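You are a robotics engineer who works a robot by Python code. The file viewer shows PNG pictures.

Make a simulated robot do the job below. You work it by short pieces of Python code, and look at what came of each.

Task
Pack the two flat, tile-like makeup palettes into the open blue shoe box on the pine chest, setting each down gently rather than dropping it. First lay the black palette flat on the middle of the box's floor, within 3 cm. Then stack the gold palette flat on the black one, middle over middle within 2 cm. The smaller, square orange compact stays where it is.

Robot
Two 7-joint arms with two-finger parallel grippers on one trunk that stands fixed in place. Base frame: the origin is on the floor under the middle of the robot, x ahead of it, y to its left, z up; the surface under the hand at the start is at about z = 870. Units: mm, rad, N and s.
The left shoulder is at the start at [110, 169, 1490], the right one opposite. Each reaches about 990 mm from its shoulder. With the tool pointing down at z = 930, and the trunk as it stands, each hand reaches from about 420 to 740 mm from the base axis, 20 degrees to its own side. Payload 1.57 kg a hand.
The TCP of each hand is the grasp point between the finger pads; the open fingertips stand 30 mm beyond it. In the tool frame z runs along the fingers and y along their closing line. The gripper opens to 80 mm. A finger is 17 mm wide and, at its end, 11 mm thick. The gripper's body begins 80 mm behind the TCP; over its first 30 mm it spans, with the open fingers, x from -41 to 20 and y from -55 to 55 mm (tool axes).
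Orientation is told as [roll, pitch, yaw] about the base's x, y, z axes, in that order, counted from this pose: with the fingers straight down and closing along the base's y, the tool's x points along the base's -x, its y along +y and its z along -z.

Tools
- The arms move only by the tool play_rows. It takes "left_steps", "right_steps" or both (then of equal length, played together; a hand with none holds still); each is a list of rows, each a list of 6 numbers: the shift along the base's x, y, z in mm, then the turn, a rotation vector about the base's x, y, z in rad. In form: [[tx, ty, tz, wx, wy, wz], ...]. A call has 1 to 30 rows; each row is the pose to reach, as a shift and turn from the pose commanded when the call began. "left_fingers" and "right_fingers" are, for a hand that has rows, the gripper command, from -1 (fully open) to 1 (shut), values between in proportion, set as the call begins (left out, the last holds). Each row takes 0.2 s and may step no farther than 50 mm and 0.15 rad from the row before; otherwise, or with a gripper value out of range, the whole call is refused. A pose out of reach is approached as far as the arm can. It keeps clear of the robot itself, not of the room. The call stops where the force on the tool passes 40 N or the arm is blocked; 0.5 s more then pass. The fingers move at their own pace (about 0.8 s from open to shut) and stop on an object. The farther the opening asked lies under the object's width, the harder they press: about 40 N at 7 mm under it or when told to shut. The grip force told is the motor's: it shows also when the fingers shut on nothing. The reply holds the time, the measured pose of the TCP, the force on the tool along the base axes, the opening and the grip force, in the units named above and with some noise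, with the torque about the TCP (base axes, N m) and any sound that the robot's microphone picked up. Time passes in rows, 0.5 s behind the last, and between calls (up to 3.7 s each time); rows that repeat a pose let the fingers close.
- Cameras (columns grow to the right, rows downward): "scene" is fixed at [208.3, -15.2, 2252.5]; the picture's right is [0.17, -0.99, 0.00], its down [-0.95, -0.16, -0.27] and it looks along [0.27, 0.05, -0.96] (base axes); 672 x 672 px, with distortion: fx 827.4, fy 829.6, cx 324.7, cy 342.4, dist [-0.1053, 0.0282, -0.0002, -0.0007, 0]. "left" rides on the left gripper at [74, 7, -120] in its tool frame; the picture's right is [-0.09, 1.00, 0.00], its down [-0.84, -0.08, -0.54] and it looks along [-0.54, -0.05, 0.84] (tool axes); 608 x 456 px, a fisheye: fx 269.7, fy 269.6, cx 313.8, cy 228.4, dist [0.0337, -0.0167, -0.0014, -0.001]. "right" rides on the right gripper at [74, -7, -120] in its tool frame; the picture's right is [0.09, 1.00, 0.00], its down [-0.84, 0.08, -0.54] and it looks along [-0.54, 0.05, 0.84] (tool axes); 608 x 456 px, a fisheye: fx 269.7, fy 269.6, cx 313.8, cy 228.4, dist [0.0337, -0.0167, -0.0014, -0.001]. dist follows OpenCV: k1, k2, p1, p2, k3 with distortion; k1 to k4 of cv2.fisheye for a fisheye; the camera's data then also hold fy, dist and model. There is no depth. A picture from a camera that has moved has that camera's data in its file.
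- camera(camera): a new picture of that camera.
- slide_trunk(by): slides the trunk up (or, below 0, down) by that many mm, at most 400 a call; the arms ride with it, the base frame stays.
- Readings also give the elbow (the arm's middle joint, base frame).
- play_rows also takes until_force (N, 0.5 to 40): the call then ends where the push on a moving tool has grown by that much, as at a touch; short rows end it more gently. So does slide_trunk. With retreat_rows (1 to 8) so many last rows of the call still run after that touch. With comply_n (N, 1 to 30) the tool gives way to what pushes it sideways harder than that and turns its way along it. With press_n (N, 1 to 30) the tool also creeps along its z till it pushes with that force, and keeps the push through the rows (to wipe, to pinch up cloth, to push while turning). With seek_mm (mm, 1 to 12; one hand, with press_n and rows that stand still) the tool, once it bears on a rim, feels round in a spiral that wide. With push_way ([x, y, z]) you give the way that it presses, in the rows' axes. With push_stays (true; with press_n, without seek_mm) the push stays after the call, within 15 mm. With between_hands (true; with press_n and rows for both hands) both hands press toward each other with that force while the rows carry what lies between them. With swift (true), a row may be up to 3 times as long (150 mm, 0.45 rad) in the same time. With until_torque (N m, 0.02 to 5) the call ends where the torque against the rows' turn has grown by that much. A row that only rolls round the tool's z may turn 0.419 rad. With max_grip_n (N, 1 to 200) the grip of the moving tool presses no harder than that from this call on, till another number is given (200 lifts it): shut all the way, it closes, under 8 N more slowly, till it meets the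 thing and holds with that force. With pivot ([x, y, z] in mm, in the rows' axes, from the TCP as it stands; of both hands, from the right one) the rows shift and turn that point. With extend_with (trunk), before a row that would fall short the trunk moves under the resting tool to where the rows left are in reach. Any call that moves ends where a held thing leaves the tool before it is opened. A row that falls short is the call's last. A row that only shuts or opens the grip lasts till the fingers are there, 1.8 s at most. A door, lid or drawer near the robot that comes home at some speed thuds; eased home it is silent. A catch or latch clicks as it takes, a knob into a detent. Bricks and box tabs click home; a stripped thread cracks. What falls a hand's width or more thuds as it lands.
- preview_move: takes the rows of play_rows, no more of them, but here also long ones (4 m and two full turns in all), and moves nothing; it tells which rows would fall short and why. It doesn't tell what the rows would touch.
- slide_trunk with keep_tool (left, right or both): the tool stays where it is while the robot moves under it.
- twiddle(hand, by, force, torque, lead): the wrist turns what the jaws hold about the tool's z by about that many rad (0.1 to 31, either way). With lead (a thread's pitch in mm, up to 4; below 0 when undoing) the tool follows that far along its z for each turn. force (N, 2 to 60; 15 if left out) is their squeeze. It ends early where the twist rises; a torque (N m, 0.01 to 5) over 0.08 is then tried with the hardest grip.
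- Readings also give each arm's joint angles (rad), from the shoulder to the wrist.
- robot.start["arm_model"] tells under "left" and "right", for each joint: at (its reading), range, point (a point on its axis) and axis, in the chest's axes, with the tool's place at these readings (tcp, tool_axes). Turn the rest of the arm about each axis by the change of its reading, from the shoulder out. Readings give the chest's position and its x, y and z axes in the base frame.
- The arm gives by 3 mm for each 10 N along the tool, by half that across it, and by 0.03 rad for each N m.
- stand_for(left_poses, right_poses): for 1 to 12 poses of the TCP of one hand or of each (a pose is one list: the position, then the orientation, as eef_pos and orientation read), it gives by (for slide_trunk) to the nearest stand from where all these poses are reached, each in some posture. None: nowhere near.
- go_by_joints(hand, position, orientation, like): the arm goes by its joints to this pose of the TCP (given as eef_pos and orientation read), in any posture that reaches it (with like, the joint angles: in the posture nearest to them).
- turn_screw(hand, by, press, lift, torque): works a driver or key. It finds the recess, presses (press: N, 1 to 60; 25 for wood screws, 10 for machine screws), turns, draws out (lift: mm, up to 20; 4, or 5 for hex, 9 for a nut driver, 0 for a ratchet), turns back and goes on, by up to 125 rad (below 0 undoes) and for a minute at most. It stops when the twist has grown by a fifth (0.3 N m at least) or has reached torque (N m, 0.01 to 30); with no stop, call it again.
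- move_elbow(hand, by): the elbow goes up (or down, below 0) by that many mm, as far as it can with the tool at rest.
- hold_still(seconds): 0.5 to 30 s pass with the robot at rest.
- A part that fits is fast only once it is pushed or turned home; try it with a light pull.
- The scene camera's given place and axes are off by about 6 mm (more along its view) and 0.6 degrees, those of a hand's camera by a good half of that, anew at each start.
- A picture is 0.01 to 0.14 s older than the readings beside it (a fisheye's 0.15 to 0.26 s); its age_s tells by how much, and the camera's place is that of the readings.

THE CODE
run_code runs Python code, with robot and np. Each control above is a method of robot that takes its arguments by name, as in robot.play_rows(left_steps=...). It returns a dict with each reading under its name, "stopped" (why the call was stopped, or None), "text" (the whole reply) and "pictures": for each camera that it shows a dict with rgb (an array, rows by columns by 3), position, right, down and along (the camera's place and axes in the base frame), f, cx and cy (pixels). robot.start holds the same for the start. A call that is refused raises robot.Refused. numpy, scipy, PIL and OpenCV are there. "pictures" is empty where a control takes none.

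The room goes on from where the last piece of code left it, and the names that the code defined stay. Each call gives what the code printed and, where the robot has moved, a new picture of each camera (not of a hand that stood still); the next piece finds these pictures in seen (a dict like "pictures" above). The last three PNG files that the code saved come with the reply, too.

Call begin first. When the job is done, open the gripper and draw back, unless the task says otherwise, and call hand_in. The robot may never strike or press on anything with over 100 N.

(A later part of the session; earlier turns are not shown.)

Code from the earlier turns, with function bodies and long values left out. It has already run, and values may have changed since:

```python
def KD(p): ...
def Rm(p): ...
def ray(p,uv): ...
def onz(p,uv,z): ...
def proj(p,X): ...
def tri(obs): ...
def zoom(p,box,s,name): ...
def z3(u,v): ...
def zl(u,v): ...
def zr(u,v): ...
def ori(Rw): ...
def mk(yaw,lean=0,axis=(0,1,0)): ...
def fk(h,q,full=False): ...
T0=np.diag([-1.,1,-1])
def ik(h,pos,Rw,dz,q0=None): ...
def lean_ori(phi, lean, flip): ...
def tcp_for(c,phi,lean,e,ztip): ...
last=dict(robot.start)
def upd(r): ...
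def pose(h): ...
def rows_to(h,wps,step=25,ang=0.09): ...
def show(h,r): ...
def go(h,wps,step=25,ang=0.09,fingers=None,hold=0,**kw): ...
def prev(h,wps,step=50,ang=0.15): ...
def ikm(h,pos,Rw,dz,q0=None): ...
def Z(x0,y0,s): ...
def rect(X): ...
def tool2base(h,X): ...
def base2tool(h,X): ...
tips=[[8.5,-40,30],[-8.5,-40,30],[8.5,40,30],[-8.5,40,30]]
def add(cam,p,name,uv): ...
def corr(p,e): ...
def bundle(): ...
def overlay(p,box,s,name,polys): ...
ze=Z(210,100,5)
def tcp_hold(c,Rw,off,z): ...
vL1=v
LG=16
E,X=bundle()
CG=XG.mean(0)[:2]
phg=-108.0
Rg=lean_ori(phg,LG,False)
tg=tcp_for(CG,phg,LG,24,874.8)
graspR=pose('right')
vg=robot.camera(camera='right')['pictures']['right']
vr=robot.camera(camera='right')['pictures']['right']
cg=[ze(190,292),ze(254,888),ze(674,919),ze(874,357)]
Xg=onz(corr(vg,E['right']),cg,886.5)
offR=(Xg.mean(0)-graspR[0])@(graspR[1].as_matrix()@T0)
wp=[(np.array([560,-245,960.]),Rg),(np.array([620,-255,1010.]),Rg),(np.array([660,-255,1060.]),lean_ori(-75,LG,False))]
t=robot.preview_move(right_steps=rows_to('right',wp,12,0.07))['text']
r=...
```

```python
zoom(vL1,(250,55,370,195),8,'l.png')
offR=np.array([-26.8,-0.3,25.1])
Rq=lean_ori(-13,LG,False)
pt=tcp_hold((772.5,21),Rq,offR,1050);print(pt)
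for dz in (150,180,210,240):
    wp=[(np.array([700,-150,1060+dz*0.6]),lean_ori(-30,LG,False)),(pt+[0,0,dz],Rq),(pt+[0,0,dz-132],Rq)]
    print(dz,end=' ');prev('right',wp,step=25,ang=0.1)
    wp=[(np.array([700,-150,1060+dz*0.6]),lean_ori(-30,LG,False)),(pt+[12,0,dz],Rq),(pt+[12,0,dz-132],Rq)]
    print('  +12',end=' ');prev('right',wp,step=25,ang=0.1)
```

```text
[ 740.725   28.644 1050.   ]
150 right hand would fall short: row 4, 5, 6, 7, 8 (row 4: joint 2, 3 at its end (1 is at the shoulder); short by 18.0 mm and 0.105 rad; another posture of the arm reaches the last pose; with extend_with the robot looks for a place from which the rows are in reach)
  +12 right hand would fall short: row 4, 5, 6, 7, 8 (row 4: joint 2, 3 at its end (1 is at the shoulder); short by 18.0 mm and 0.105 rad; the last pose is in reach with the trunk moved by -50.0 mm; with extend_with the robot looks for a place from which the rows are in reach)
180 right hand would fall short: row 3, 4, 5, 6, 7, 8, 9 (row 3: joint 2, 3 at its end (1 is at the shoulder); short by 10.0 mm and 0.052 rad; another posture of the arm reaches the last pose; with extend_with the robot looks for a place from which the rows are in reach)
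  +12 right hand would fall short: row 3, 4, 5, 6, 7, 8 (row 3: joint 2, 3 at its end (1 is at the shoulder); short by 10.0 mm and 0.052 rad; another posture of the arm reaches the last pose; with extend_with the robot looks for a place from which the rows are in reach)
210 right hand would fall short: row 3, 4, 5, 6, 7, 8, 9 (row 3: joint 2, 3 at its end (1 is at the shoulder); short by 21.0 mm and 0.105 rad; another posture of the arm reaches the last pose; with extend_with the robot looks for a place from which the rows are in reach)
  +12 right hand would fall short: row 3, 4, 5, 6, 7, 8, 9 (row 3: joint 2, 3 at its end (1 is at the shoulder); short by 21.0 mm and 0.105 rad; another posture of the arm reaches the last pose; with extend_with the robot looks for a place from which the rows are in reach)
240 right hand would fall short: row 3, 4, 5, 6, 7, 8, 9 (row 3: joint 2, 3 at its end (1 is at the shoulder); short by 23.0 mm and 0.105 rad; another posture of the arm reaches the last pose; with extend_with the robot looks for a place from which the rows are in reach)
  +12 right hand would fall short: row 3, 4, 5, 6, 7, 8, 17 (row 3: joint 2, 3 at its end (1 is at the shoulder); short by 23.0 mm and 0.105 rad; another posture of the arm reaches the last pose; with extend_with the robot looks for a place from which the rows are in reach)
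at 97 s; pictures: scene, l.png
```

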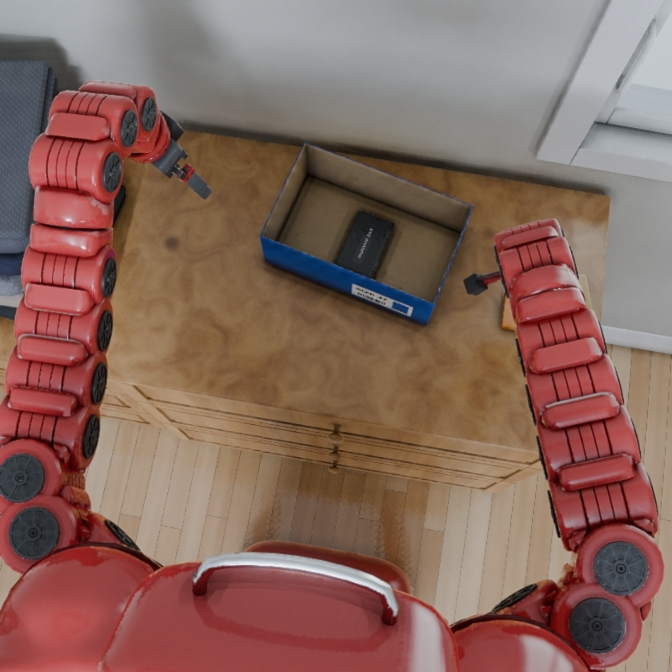

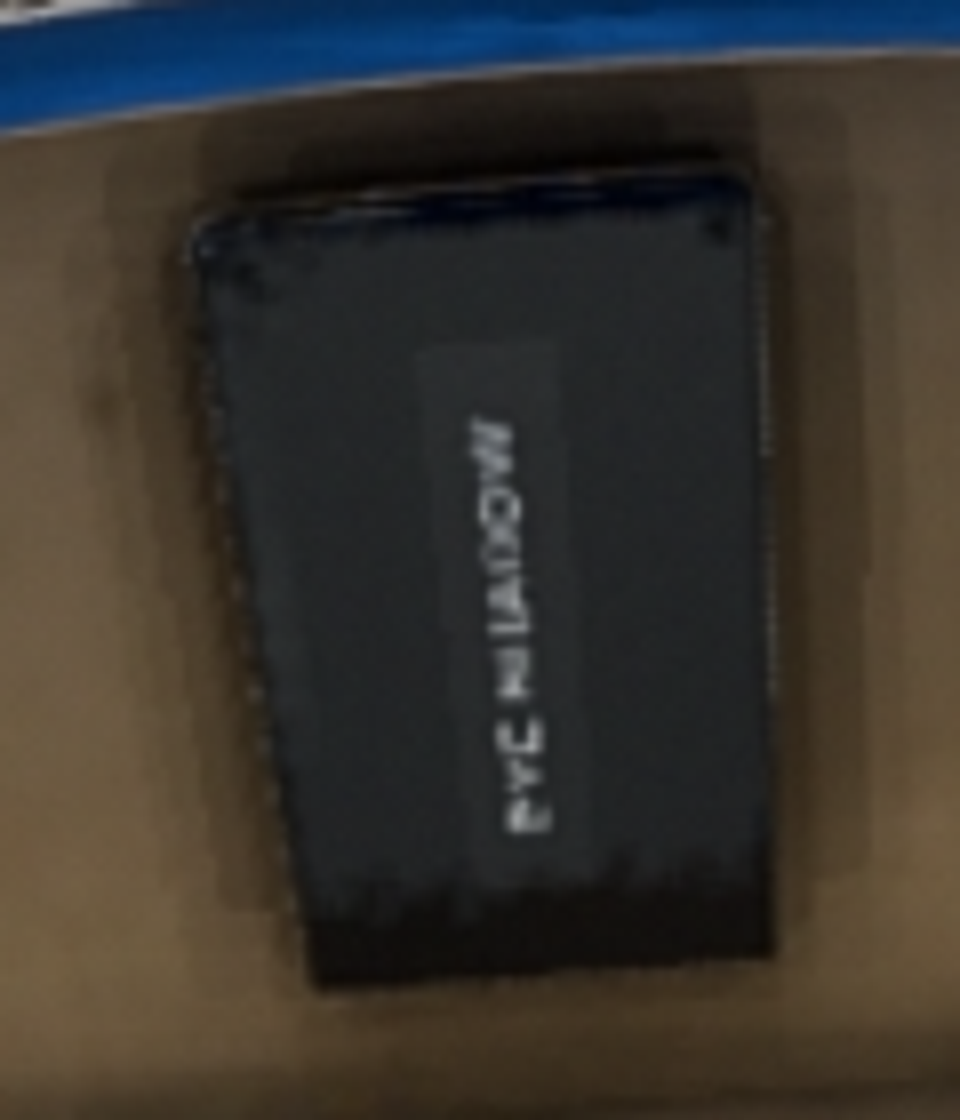

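```python
zf=Z(250,55,8)
Xk=onz(corr(vL1,E['left']),[zf(765,172),zf(779,958),zf(311,993),zf(188,225)],889.5);rect(Xk)
wp=[(np.array([735,-220,1075.]),lean_ori(-35,LG,False)),(np.array([745,-80,1130.]),Rq),(pt+[0,0,130],Rq),(pt+[0,0,195],Rq)]
t=robot.preview_move(right_steps=rows_to('right',wp+[(pt+[0,0,60],Rq)],25,0.1))['text'];print(t)
if t.startswith('every'):
    r=go('right',wp[:2],step=14,ang=0.06,hold=1)
    if r['stopped'] is None: r=go('right',wp[2:],step=14,ang=0.06,hold=2)
```

```text
[[721.3  69.  889.5]
 [833.7  41.6 889.5]
 [817.7 -25.9 889.5]
 [705.5   1.  889.5]] sides [ 69.82  115.736  69.459 115.393] mid [769.571  21.439 889.5  ]
dir01 -13.60565291596811
dir03 -103.19355672978693
every row is in reach
stopped: None
{'eef_pos': [744.4, -78.0, 1131.9], 'orientation': [0.0, -0.274, -0.227], 'ft_force': [-0.1, -0.7, -1.2], 'torque': [0.02, 0.02, 0.0], 'width': 69.4, 'grip_force': 23.6, 'joint angles': [0.515, 0.55, -0.476, -0.002, -0.108, -0.464, 0.677], 'elbow': [495.5, -145.5, 1403.5]} chest [6.4, -0.1, 1461.7]
  > right joints allow a turn about the tool's z of: [2.618, -3.665]
stopped: None
{'eef_pos': [740.0, 27.2, 1244.0], 'orientation': [0.0, -0.286, -0.226], 'ft_force': [-0.2, -0.7, -1.2], 'mean force': [-0.16, -0.06, -0.78], 'torque': [-0.04, 0.07, 0.0], 'width': 69.4, 'grip_force': 23.8, 'joint angles': [0.073, 0.559, -0.302, 0.082, -0.14, -0.592, 0.717], 'elbow': [498.1, -53.3, 1457.0]} chest [5.0, 2.0, 1468.4]
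  > right joints allow a turn about the tool's z of: [2.443, -3.665]
at 106 s; pictures: scene, right
```

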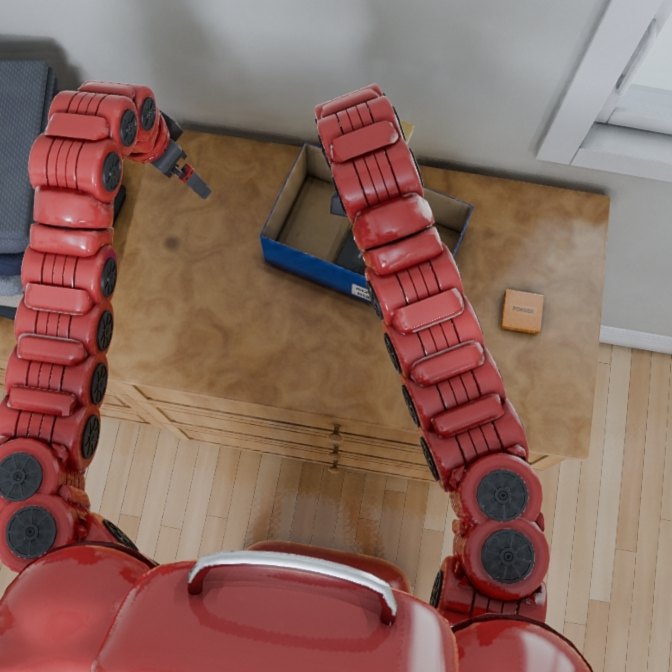

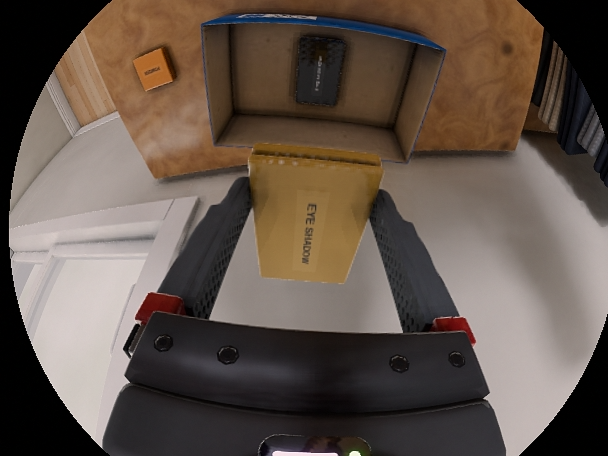

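```python
print(last['left_eef_pos'])
vRa=robot.camera(camera='right')['pictures']['right']
r=upd(robot.slide_trunk(by=-190));show('right',r);print(last['left_eef_pos'])
vRb=robot.camera(camera='right')['pictures']['right'];vl=robot.camera(camera='left')['pictures']['left']
rimX=np.array([X[n] for n in('NR','NL','FL','FR')])
overlay(corr(vRa,E['right']),(190,0,460,180),5,'ra.png',[Xk,rimX])
overlay(corr(vRb,E['right']),(220,40,420,200),6,'rb.png',[Xk])
```

```text
[702.0, 290.9, 1220.5]
stopped: None
{'eef_pos': [740.1, 26.7, 1054.7], 'orientation': [0.0, -0.286, -0.228], 'ft_force': [-0.7, -0.8, 0.1], 'torque': [-0.01, 0.03, 0.02], 'width': 69.4, 'grip_force': 24.3, 'joint angles': [0.073, 0.56, -0.302, 0.079, -0.138, -0.588, 0.719], 'elbow': [497.8, -52.7, 1269.7]} chest [5.6, 1.4, 1280.0]
[701.5, 290.5, 1031.0]
at 109 s; pictures: scene, right, left, ra.png, rb.png
```

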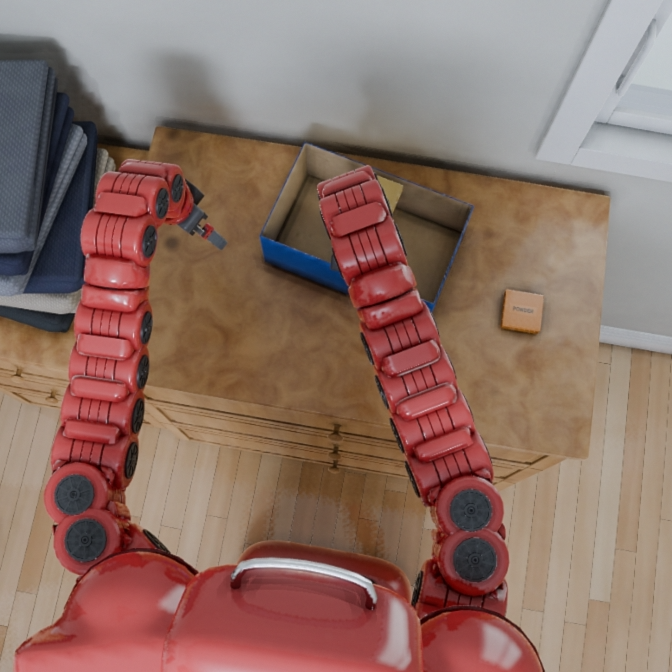

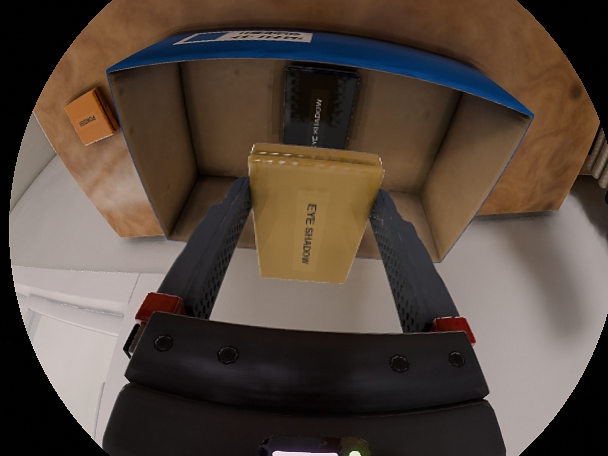

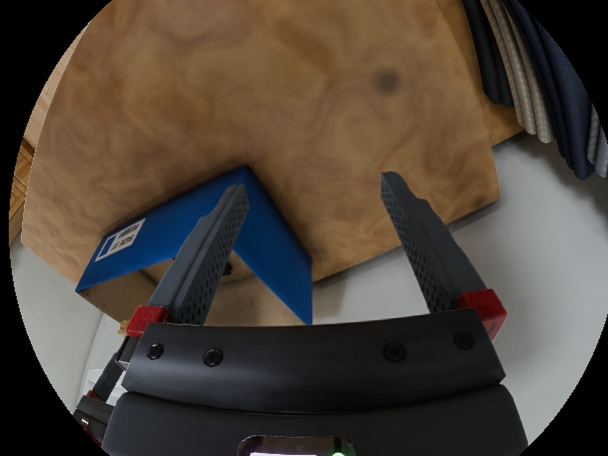

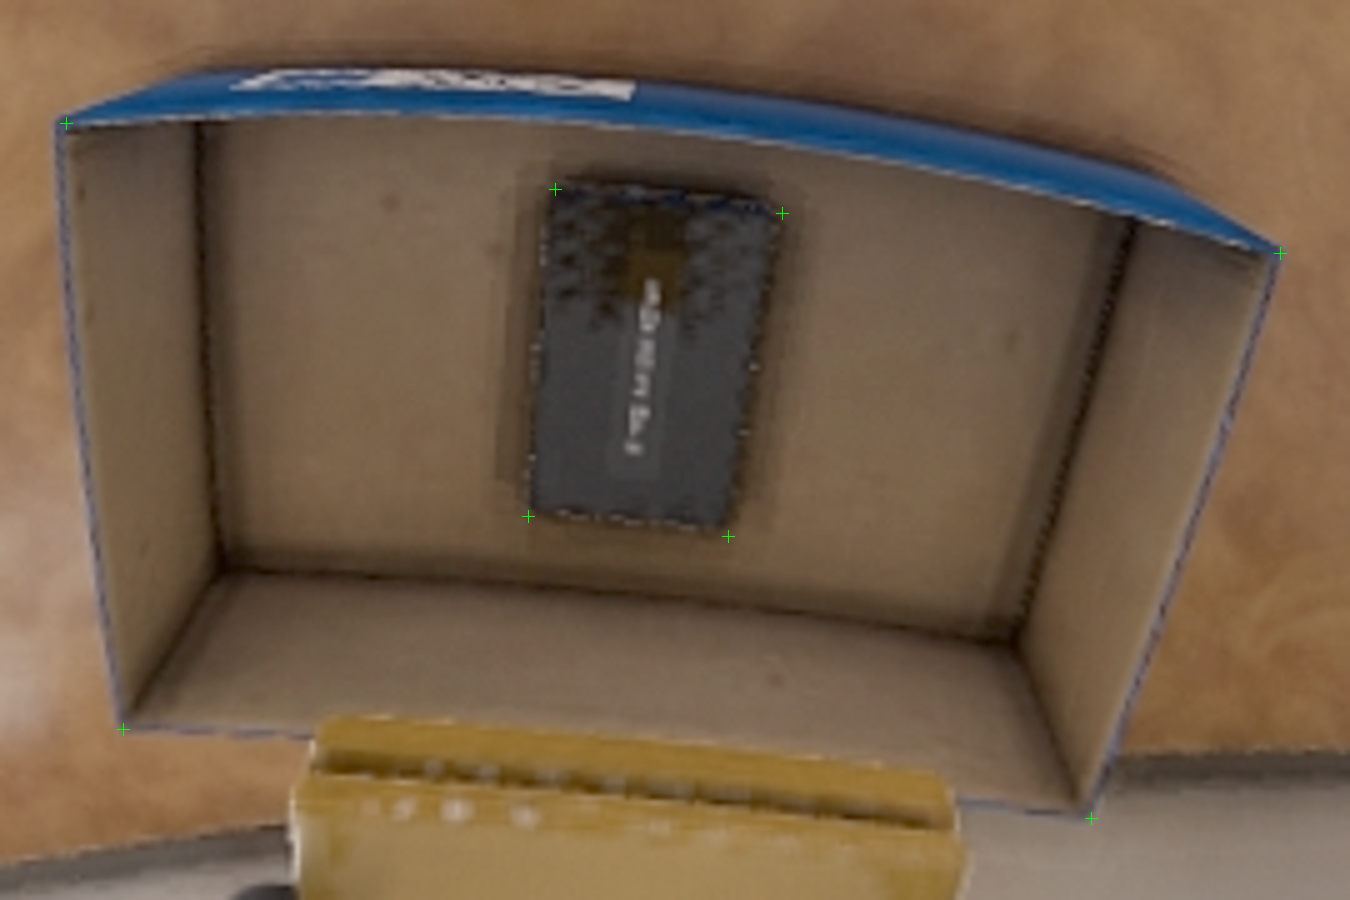

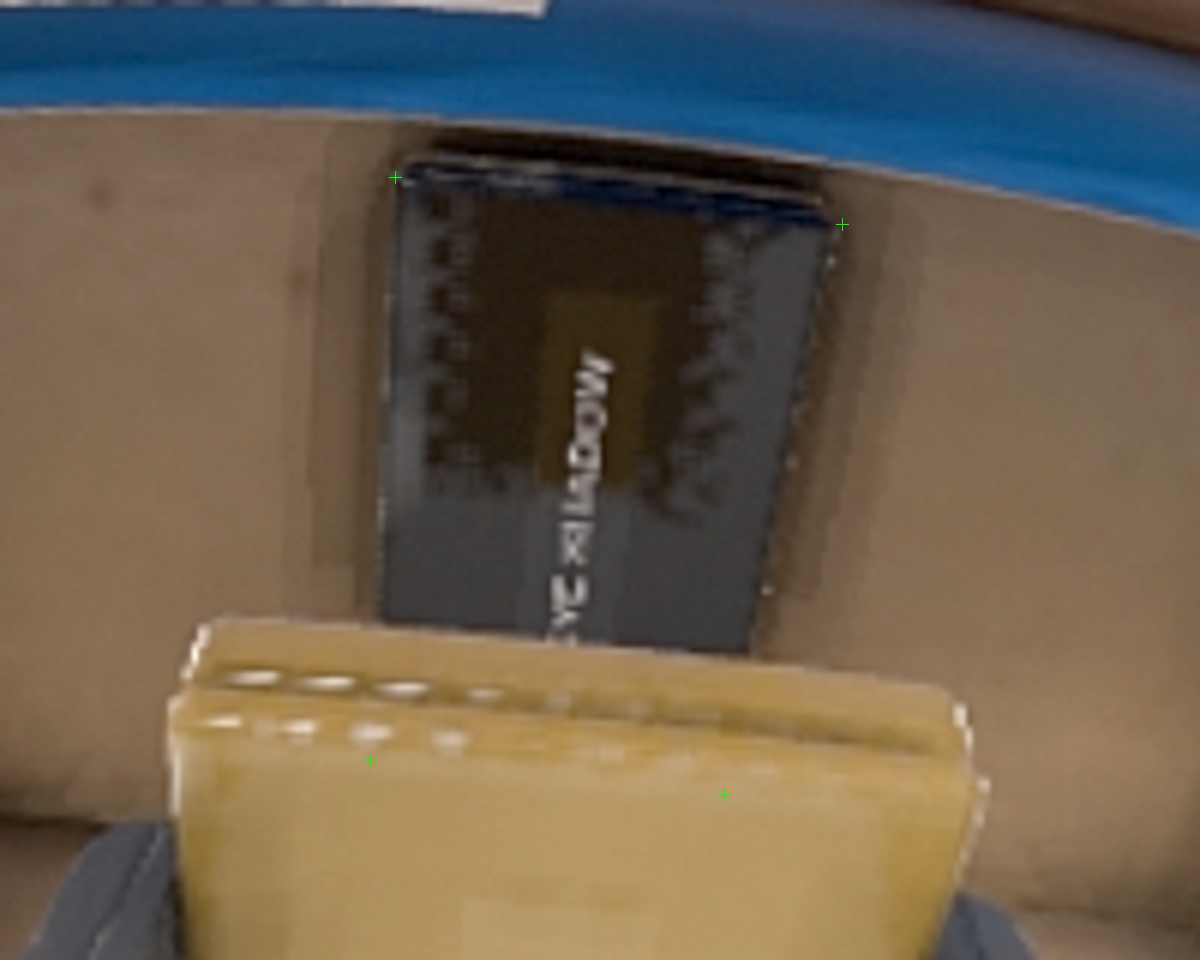

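```python
Rq=lean_ori(-13.3,LG,False)
pt=tcp_hold((769.6,21.4),Rq,offR,939)
t=robot.preview_move(right_steps=rows_to('right',[(pt+[0,0,105],Rq),(pt+[0,0,-22],Rq)],10,0.1))['text'];print(t)
if t.startswith('every'):
    r=go('right',[(pt+[0,0,105],Rq),(pt,Rq)],step=5,hold=3,until_force=4)
print(pt,tool2base('right',offR))
```

```text
every row is in reach
stopped: None
{'eef_pos': [739.5, 29.3, 937.8], 'orientation': [0.002, -0.277, -0.229], 'ft_force': [0.2, 0.2, -1.0], 'mean force': [0.14, 0.08, -1.13], 'torque': [0.04, -0.02, 0.0], 'width': 69.4, 'grip_force': 24.0, 'joint angles': [0.084, 0.496, -0.314, 0.054, -0.241, -0.504, 0.752], 'elbow': [493.5, -51.0, 1192.6]} chest [5.7, 1.4, 1280.0]
  > right joints allow a turn about the tool's z of: [2.443, -3.665]
[737.865  29.21  939.   ] [771.234  21.647 920.985]
at 115 s; pictures: scene, right
```

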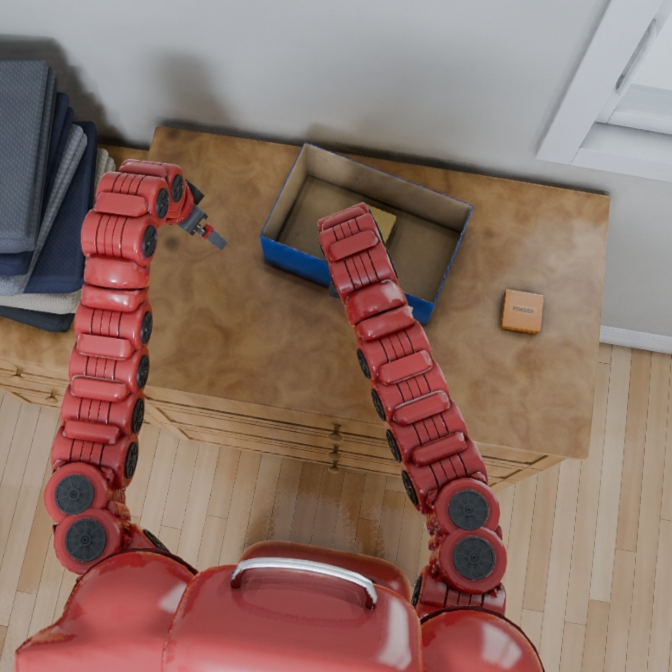

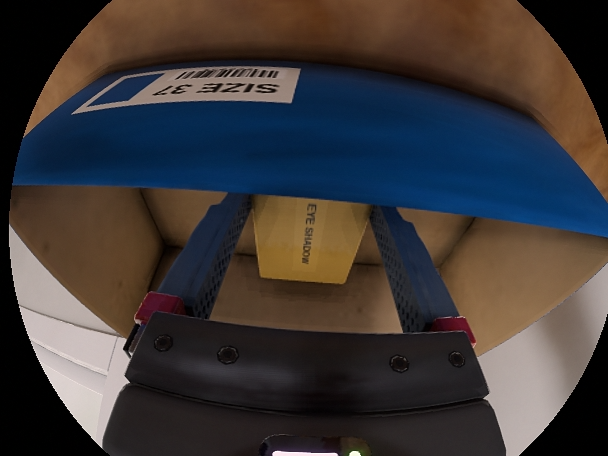

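```python
r=upd(robot.play_rows(right_steps=[[-min(1,0.2*i),0,-0.8*i,0,0,0] for i in range(1,25)],until_force=2.5));show('right',r)
r=upd(robot.hold_still(seconds=1));print(r['right_eef_pos'],r['right_mean force'])
for i in range(4):
    if r['right_mean force'][2]>0.0: break
    r=upd(robot.play_rows(right_steps=[[0,0,-0.5,0,0,0]]*7));print(r['right_eef_pos'],r['right_mean force'],r['right_torque'])
print(tool2base('right',offR))
```

```text
stopped: stopped in row 20 (right hand): the force on the tool changed by as much as was asked; the commanded pose now lies on the row's line, as far along as the tool got
{'eef_pos': [737.8, 29.4, 925.3], 'orientation': [0.002, -0.279, -0.229], 'ft_force': [-0.5, 0.5, -0.2], 'torque': [-0.03, -0.04, 0.02], 'width': 69.4, 'grip_force': 24.4, 'joint angles': [0.082, 0.489, -0.312, 0.051, -0.253, -0.494, 0.757], 'elbow': [493.9, -48.3, 1184.7]} chest [5.6, 1.5, 1279.9]
  > right joints allow a turn about the tool's z of: [2.443, -3.665]
  > stopped in row 20 (right hand): the force on the tool changed by as much as was asked; the commanded pose now lies on the row's line, as far along as the tool got
[737.7, 29.5, 925.1] [-0.23, 0.29, 0.02]
[769.499  21.832 908.416]
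at 120 s; pictures: scene, right
```

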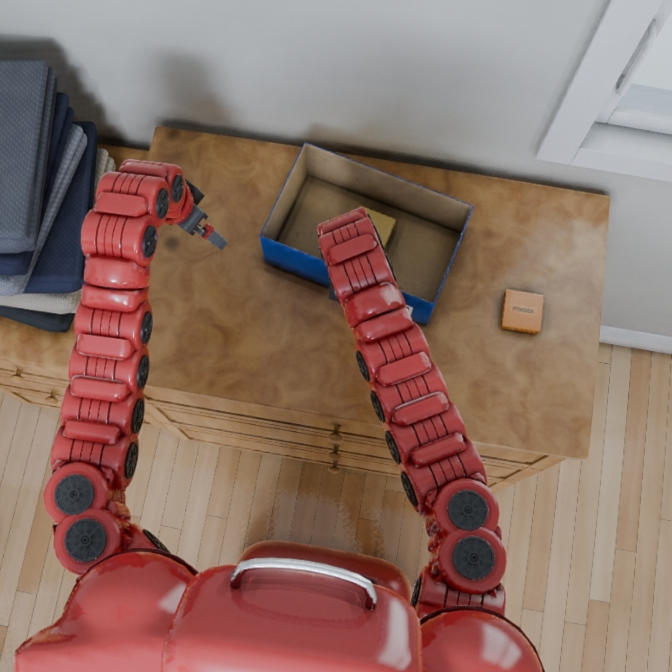

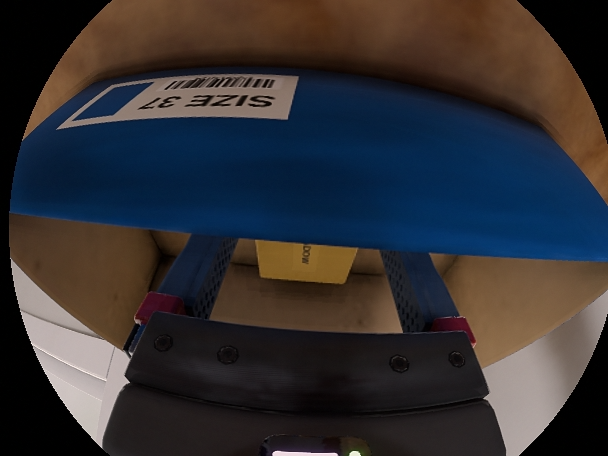

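```python
for i in range(4):
    r=upd(robot.play_rows(right_steps=[[0,0,-0.5,0,0,0]]*7));print(r['right_eef_pos'],r['right_orientation'],r['right_mean force'],r['right_torque'])
    if r['right_mean force'][2]>1.5: break
vr=robot.camera(camera='right')['pictures']['right']
zoom(vr,(210,100,420,310),5,'r1.png')
```

```text
[737.8, 29.4, 925.1] [0.002, -0.281, -0.229] [-0.27, -0.05, 0.17] [-0.02, -0.02, -0.02]
[737.8, 29.5, 924.8] [0.002, -0.285, -0.228] [-0.28, 0.17, 2.28] [-0.04, -0.17, -0.02]
at 123 s; pictures: scene, r1.png
```

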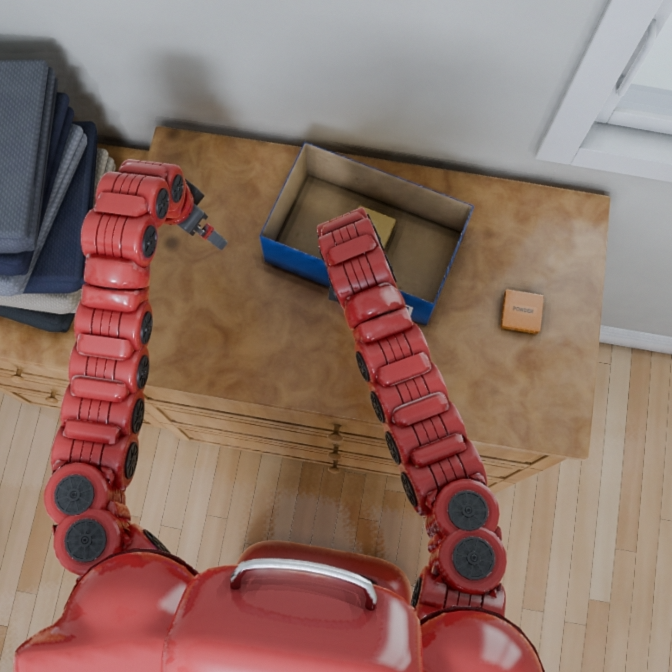

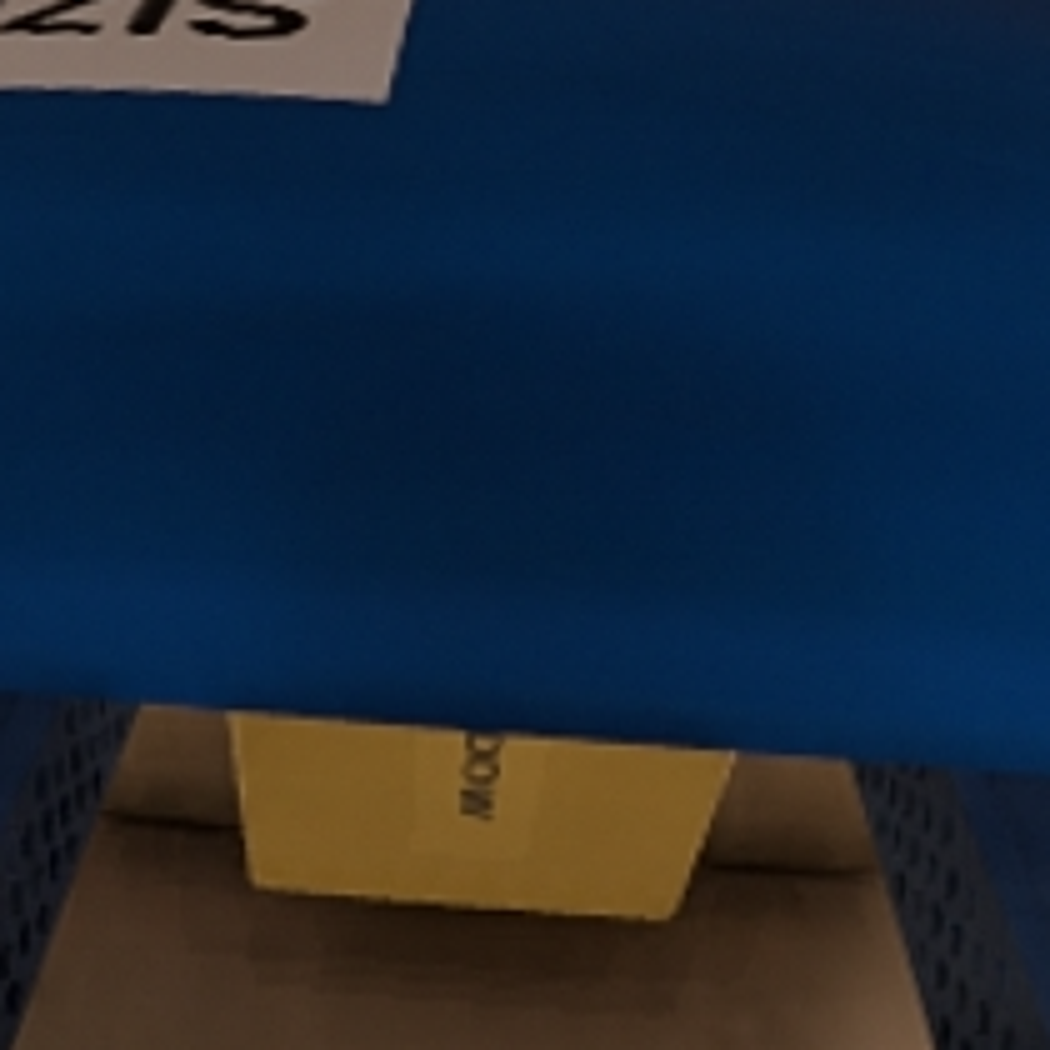

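```python
r=upd(robot.play_rows(right_steps=[[0,0,0,0,0,0]]*6,right_fingers=-1));show('right',r)
if r['right_width']>78:
    r=upd(robot.play_rows(right_steps=[[0,0,z,0,0,0] for z in (2,5,9,14,20,28,38,50,65,80,95,110,125,140,140,140)]));show('right',r)
vR2=robot.camera(camera='right')['pictures']['right']
overlay(corr(vR2,E['right']),(240,40,400,200),6,'rb.png',[Xk,Xk+[0,0,18.5]])
```

```text
stopped: None
{'eef_pos': [739.9, 29.6, 924.6], 'orientation': [-0.004, -0.276, -0.228], 'ft_force': [0.3, 0.1, 1.1], 'mean force': [0.17, -0.21, 0.47], 'torque': [0.01, 0.0, 0.04], 'width': 80.0, 'grip_force': 0.0, 'joint angles': [0.065, 0.494, -0.3, 0.044, -0.243, -0.49, 0.757], 'elbow': [496.9, -45.1, 1186.3]} chest [5.6, 1.5, 1280.0]
  > right joints allow a turn about the tool's z of: [2.443, -3.665]
stopped: None
{'eef_pos': [738.2, 29.5, 1065.1], 'orientation': [-0.002, -0.276, -0.228], 'ft_force': [0.1, 0.4, 0.7], 'mean force': [-0.48, -0.45, 0.15], 'torque': [0.01, 0.0, 0.01], 'width': 80.0, 'grip_force': 0.2, 'joint angles': [0.04, 0.565, -0.281, 0.084, -0.127, -0.6, 0.71], 'elbow': [496.8, -48.7, 1272.1]} chest [5.5, 1.5, 1280.0]
  > right joints allow a turn about the tool's z of: [2.443, -3.665]
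at 128 s; pictures: scene, right, rb.png
```

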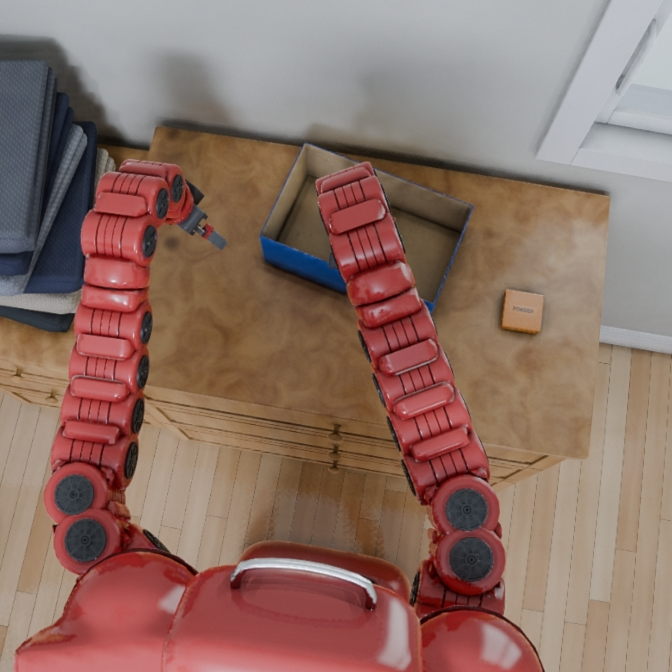

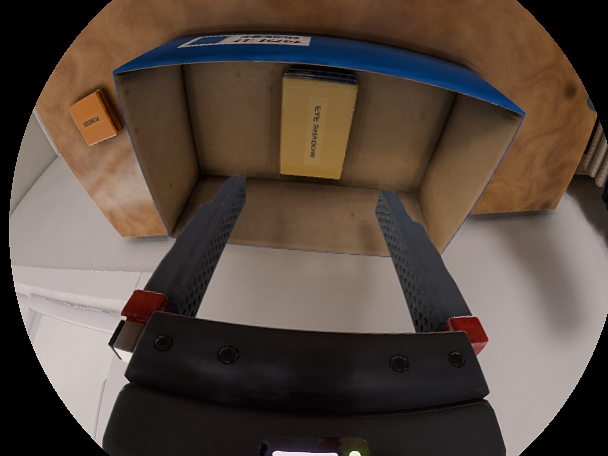

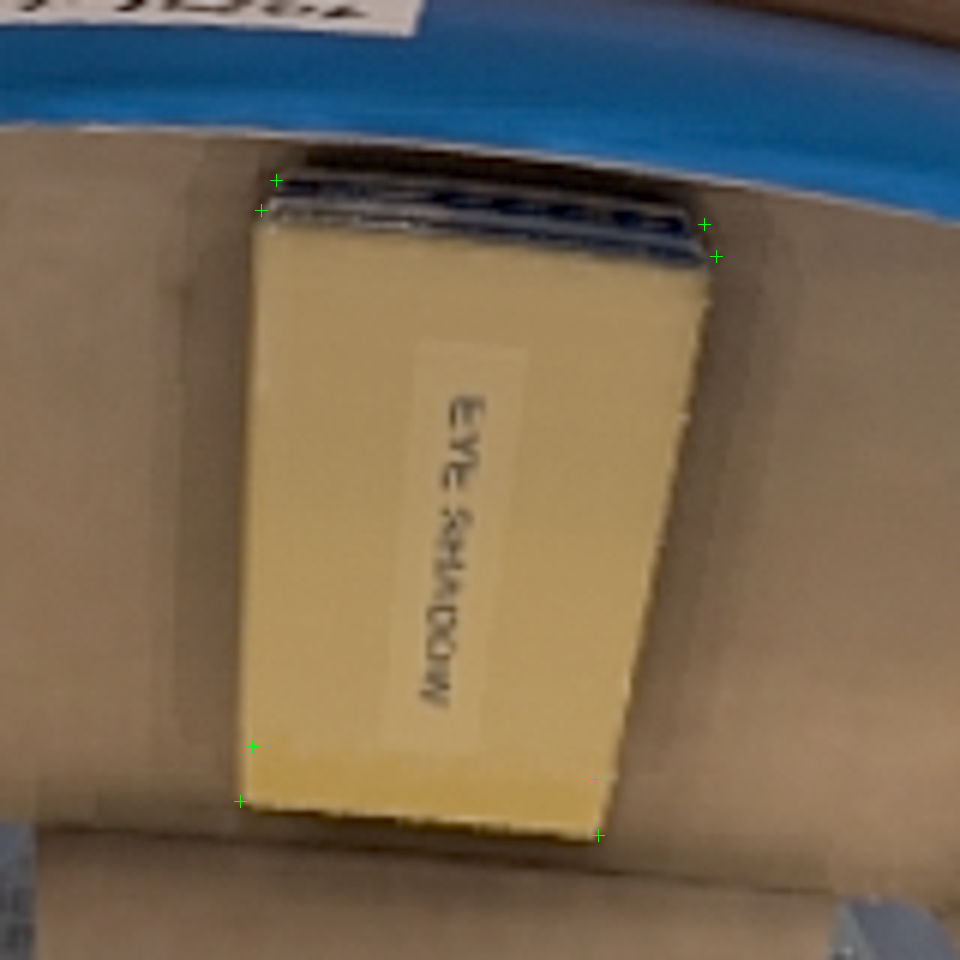

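```python
zg=Z(240,40,6)
Xt=onz(corr(vR2,E['right']),[zg(256,222),zg(242,805),zg(604,841),zg(714,268)],908);rect(Xt)
wp=[(np.array([740,-120,1065.]),Rq),(np.array([700,-250,1065.]),lean_ori(0,8,False))]
t=robot.preview_move(right_steps=rows_to('right',wp,20,0.08))['text'];print(t)
if t.startswith('every'): r=go('right',wp,step=20,ang=0.08,hold=2)
vR3=robot.camera(camera='right')['pictures']['right']
zoom(vR3,(400,110,608,330),5,'r.png')
r=upd(robot.slide_trunk(by=125));r=upd(robot.hold_still(seconds=2));print(r['text'])
s3=robot.camera(camera='scene')['pictures']['scene']
overlay(corr(s3,E['scene']),(240,130,580,450),3,'s.png',[rimX,Xt,[X['org']],[[772.3,21.5,908]]])
```

```text
[[707.4  -0.1 908. ]
 [818.9 -25.9 908. ]
 [835.5  42.6 908. ]
 [723.2  68.6 908. ]] sides [ 70.548 114.421  70.442 115.245] mid [771.237  21.317 908.   ]
dir01 -13.046012418990305
dir03 76.67333892787556
every row is in reach
stopped: None
{'eef_pos': [699.4, -248.4, 1064.5], 'orientation': [-0.001, -0.14, -0.003], 'ft_force': [-0.2, -0.5, -0.1], 'mean force': [-0.01, -0.19, -0.05], 'torque': [0.0, 0.01, -0.01], 'width': 80.0, 'grip_force': 0.0, 'joint angles': [0.892, 0.607, -0.478, 0.091, 0.208, -0.641, 0.152], 'elbow': [470.5, -278.9, 1277.9]} chest [4.0, 1.3, 1254.8]
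  > right joints allow a turn about the tool's z of: [2.793, -3.142]
clock: 137.2
left_eef_pos: [703.8, 290.5, 1157.7]
left_orientation: [0.002, -0.211, -0.524]
left_ft_force: [-0.3, 0.2, -0.2]
left_mean force: [0.0, -0.09, 0.07]
left_torque: [-0.02, -0.03, -0.01]
left_width: 79.9
left_grip_force: 0.0
left_joint angles: [0.958, 0.539, -0.457, 0.126, 0.155, -0.637, -0.499]
left_elbow: [464.3, 318.8, 1354.4]
right_eef_pos: [700.4, -250.4, 1189.6]
right_orientation: [-0.001, -0.14, -0.003]
right_ft_force: [0.8, -0.1, 0.1]
right_mean force: [-0.01, -0.07, 0.01]
right_torque: [0.0, 0.02, 0.01]
right_width: 80.0
right_grip_force: 0.1
right_joint angles: [0.89, 0.604, -0.478, 0.093, 0.199, -0.642, 0.15]
right_elbow: [470.0, -279.5, 1398.9]
trunk travel left (down, up): [-779.0, 111.0]
chest position: [4.5, -0.9, 1380.2]
chest axes: [[1.0, 0.0, -0.0034], [0.0, 1.0, -0.0001], [0.0034, 0.0001, 1.0]]
at 137 s; pictures: scene, right, left, r.png, s.png
```

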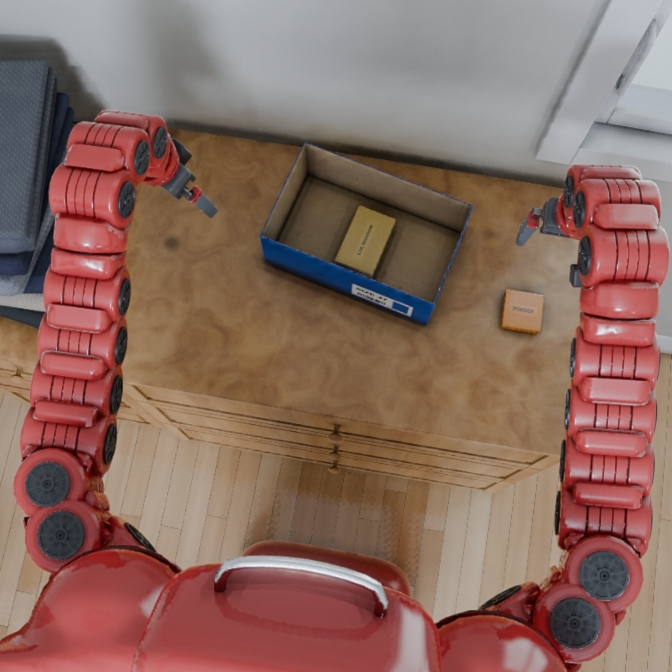

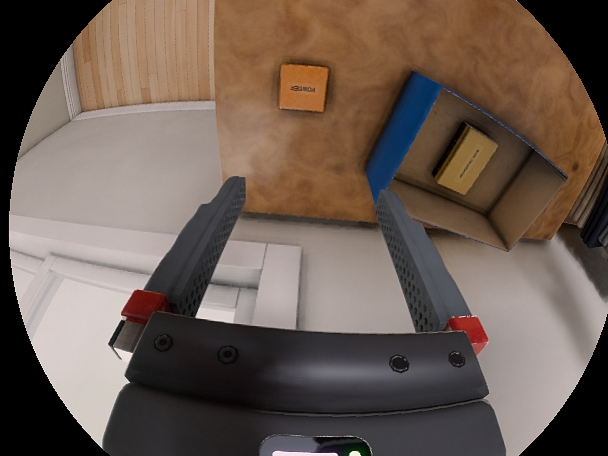

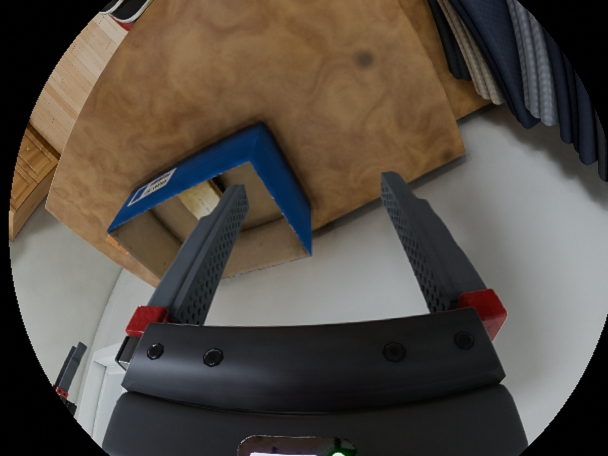

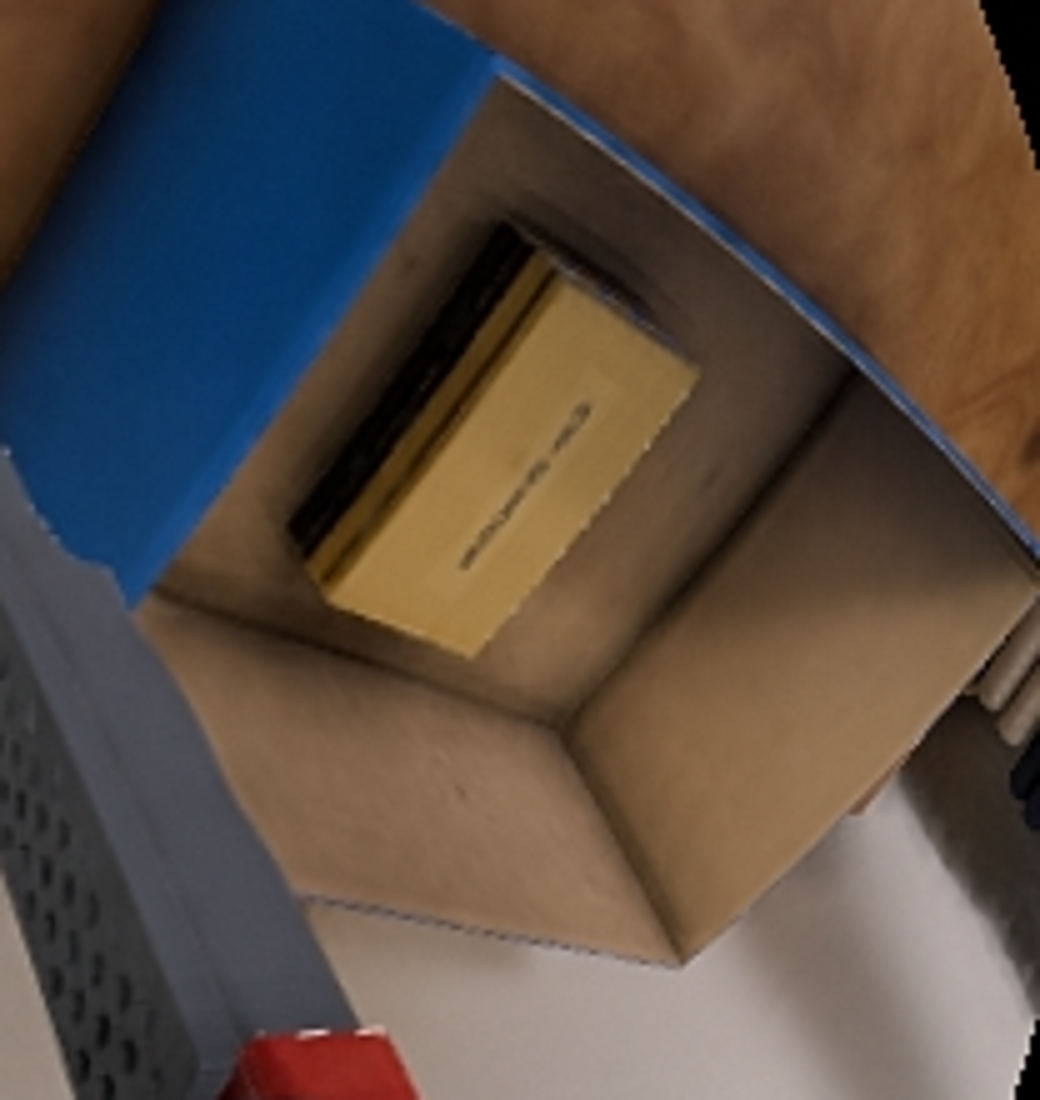

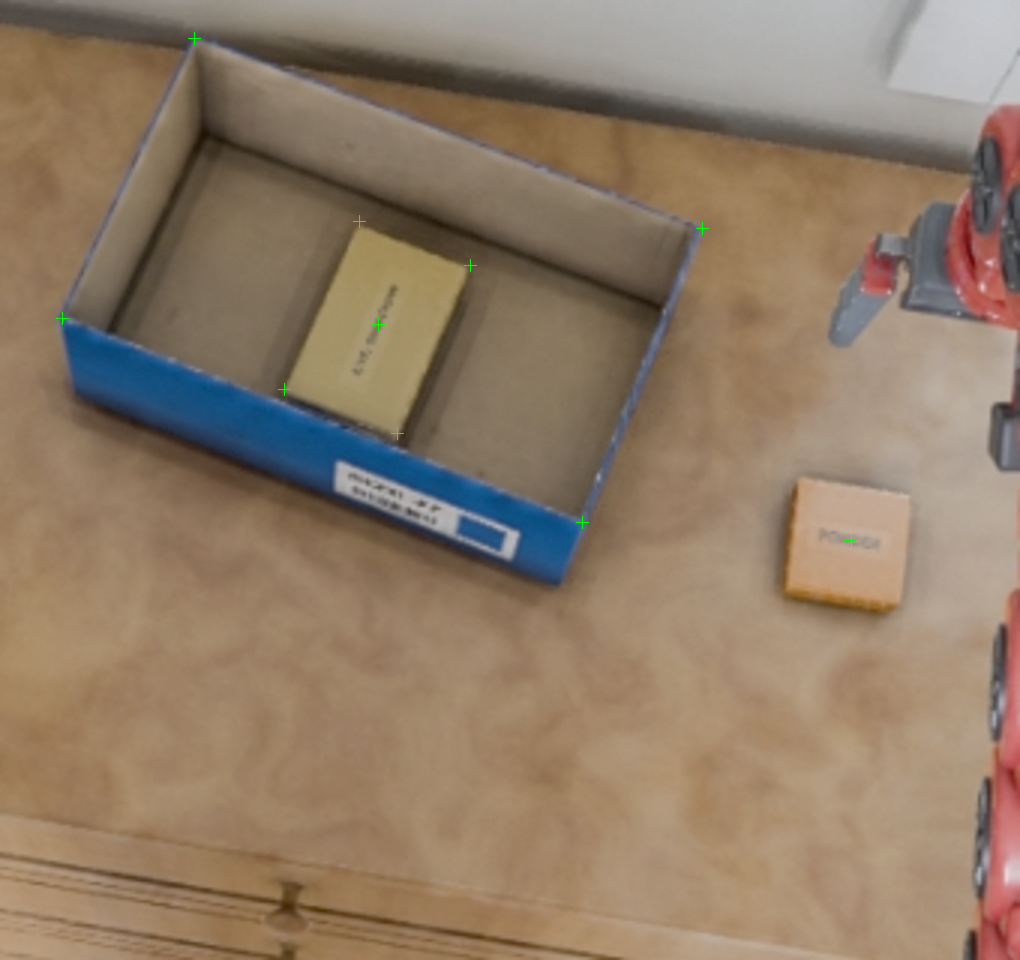

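Request:
hand_in()

```text
Handed in.
```

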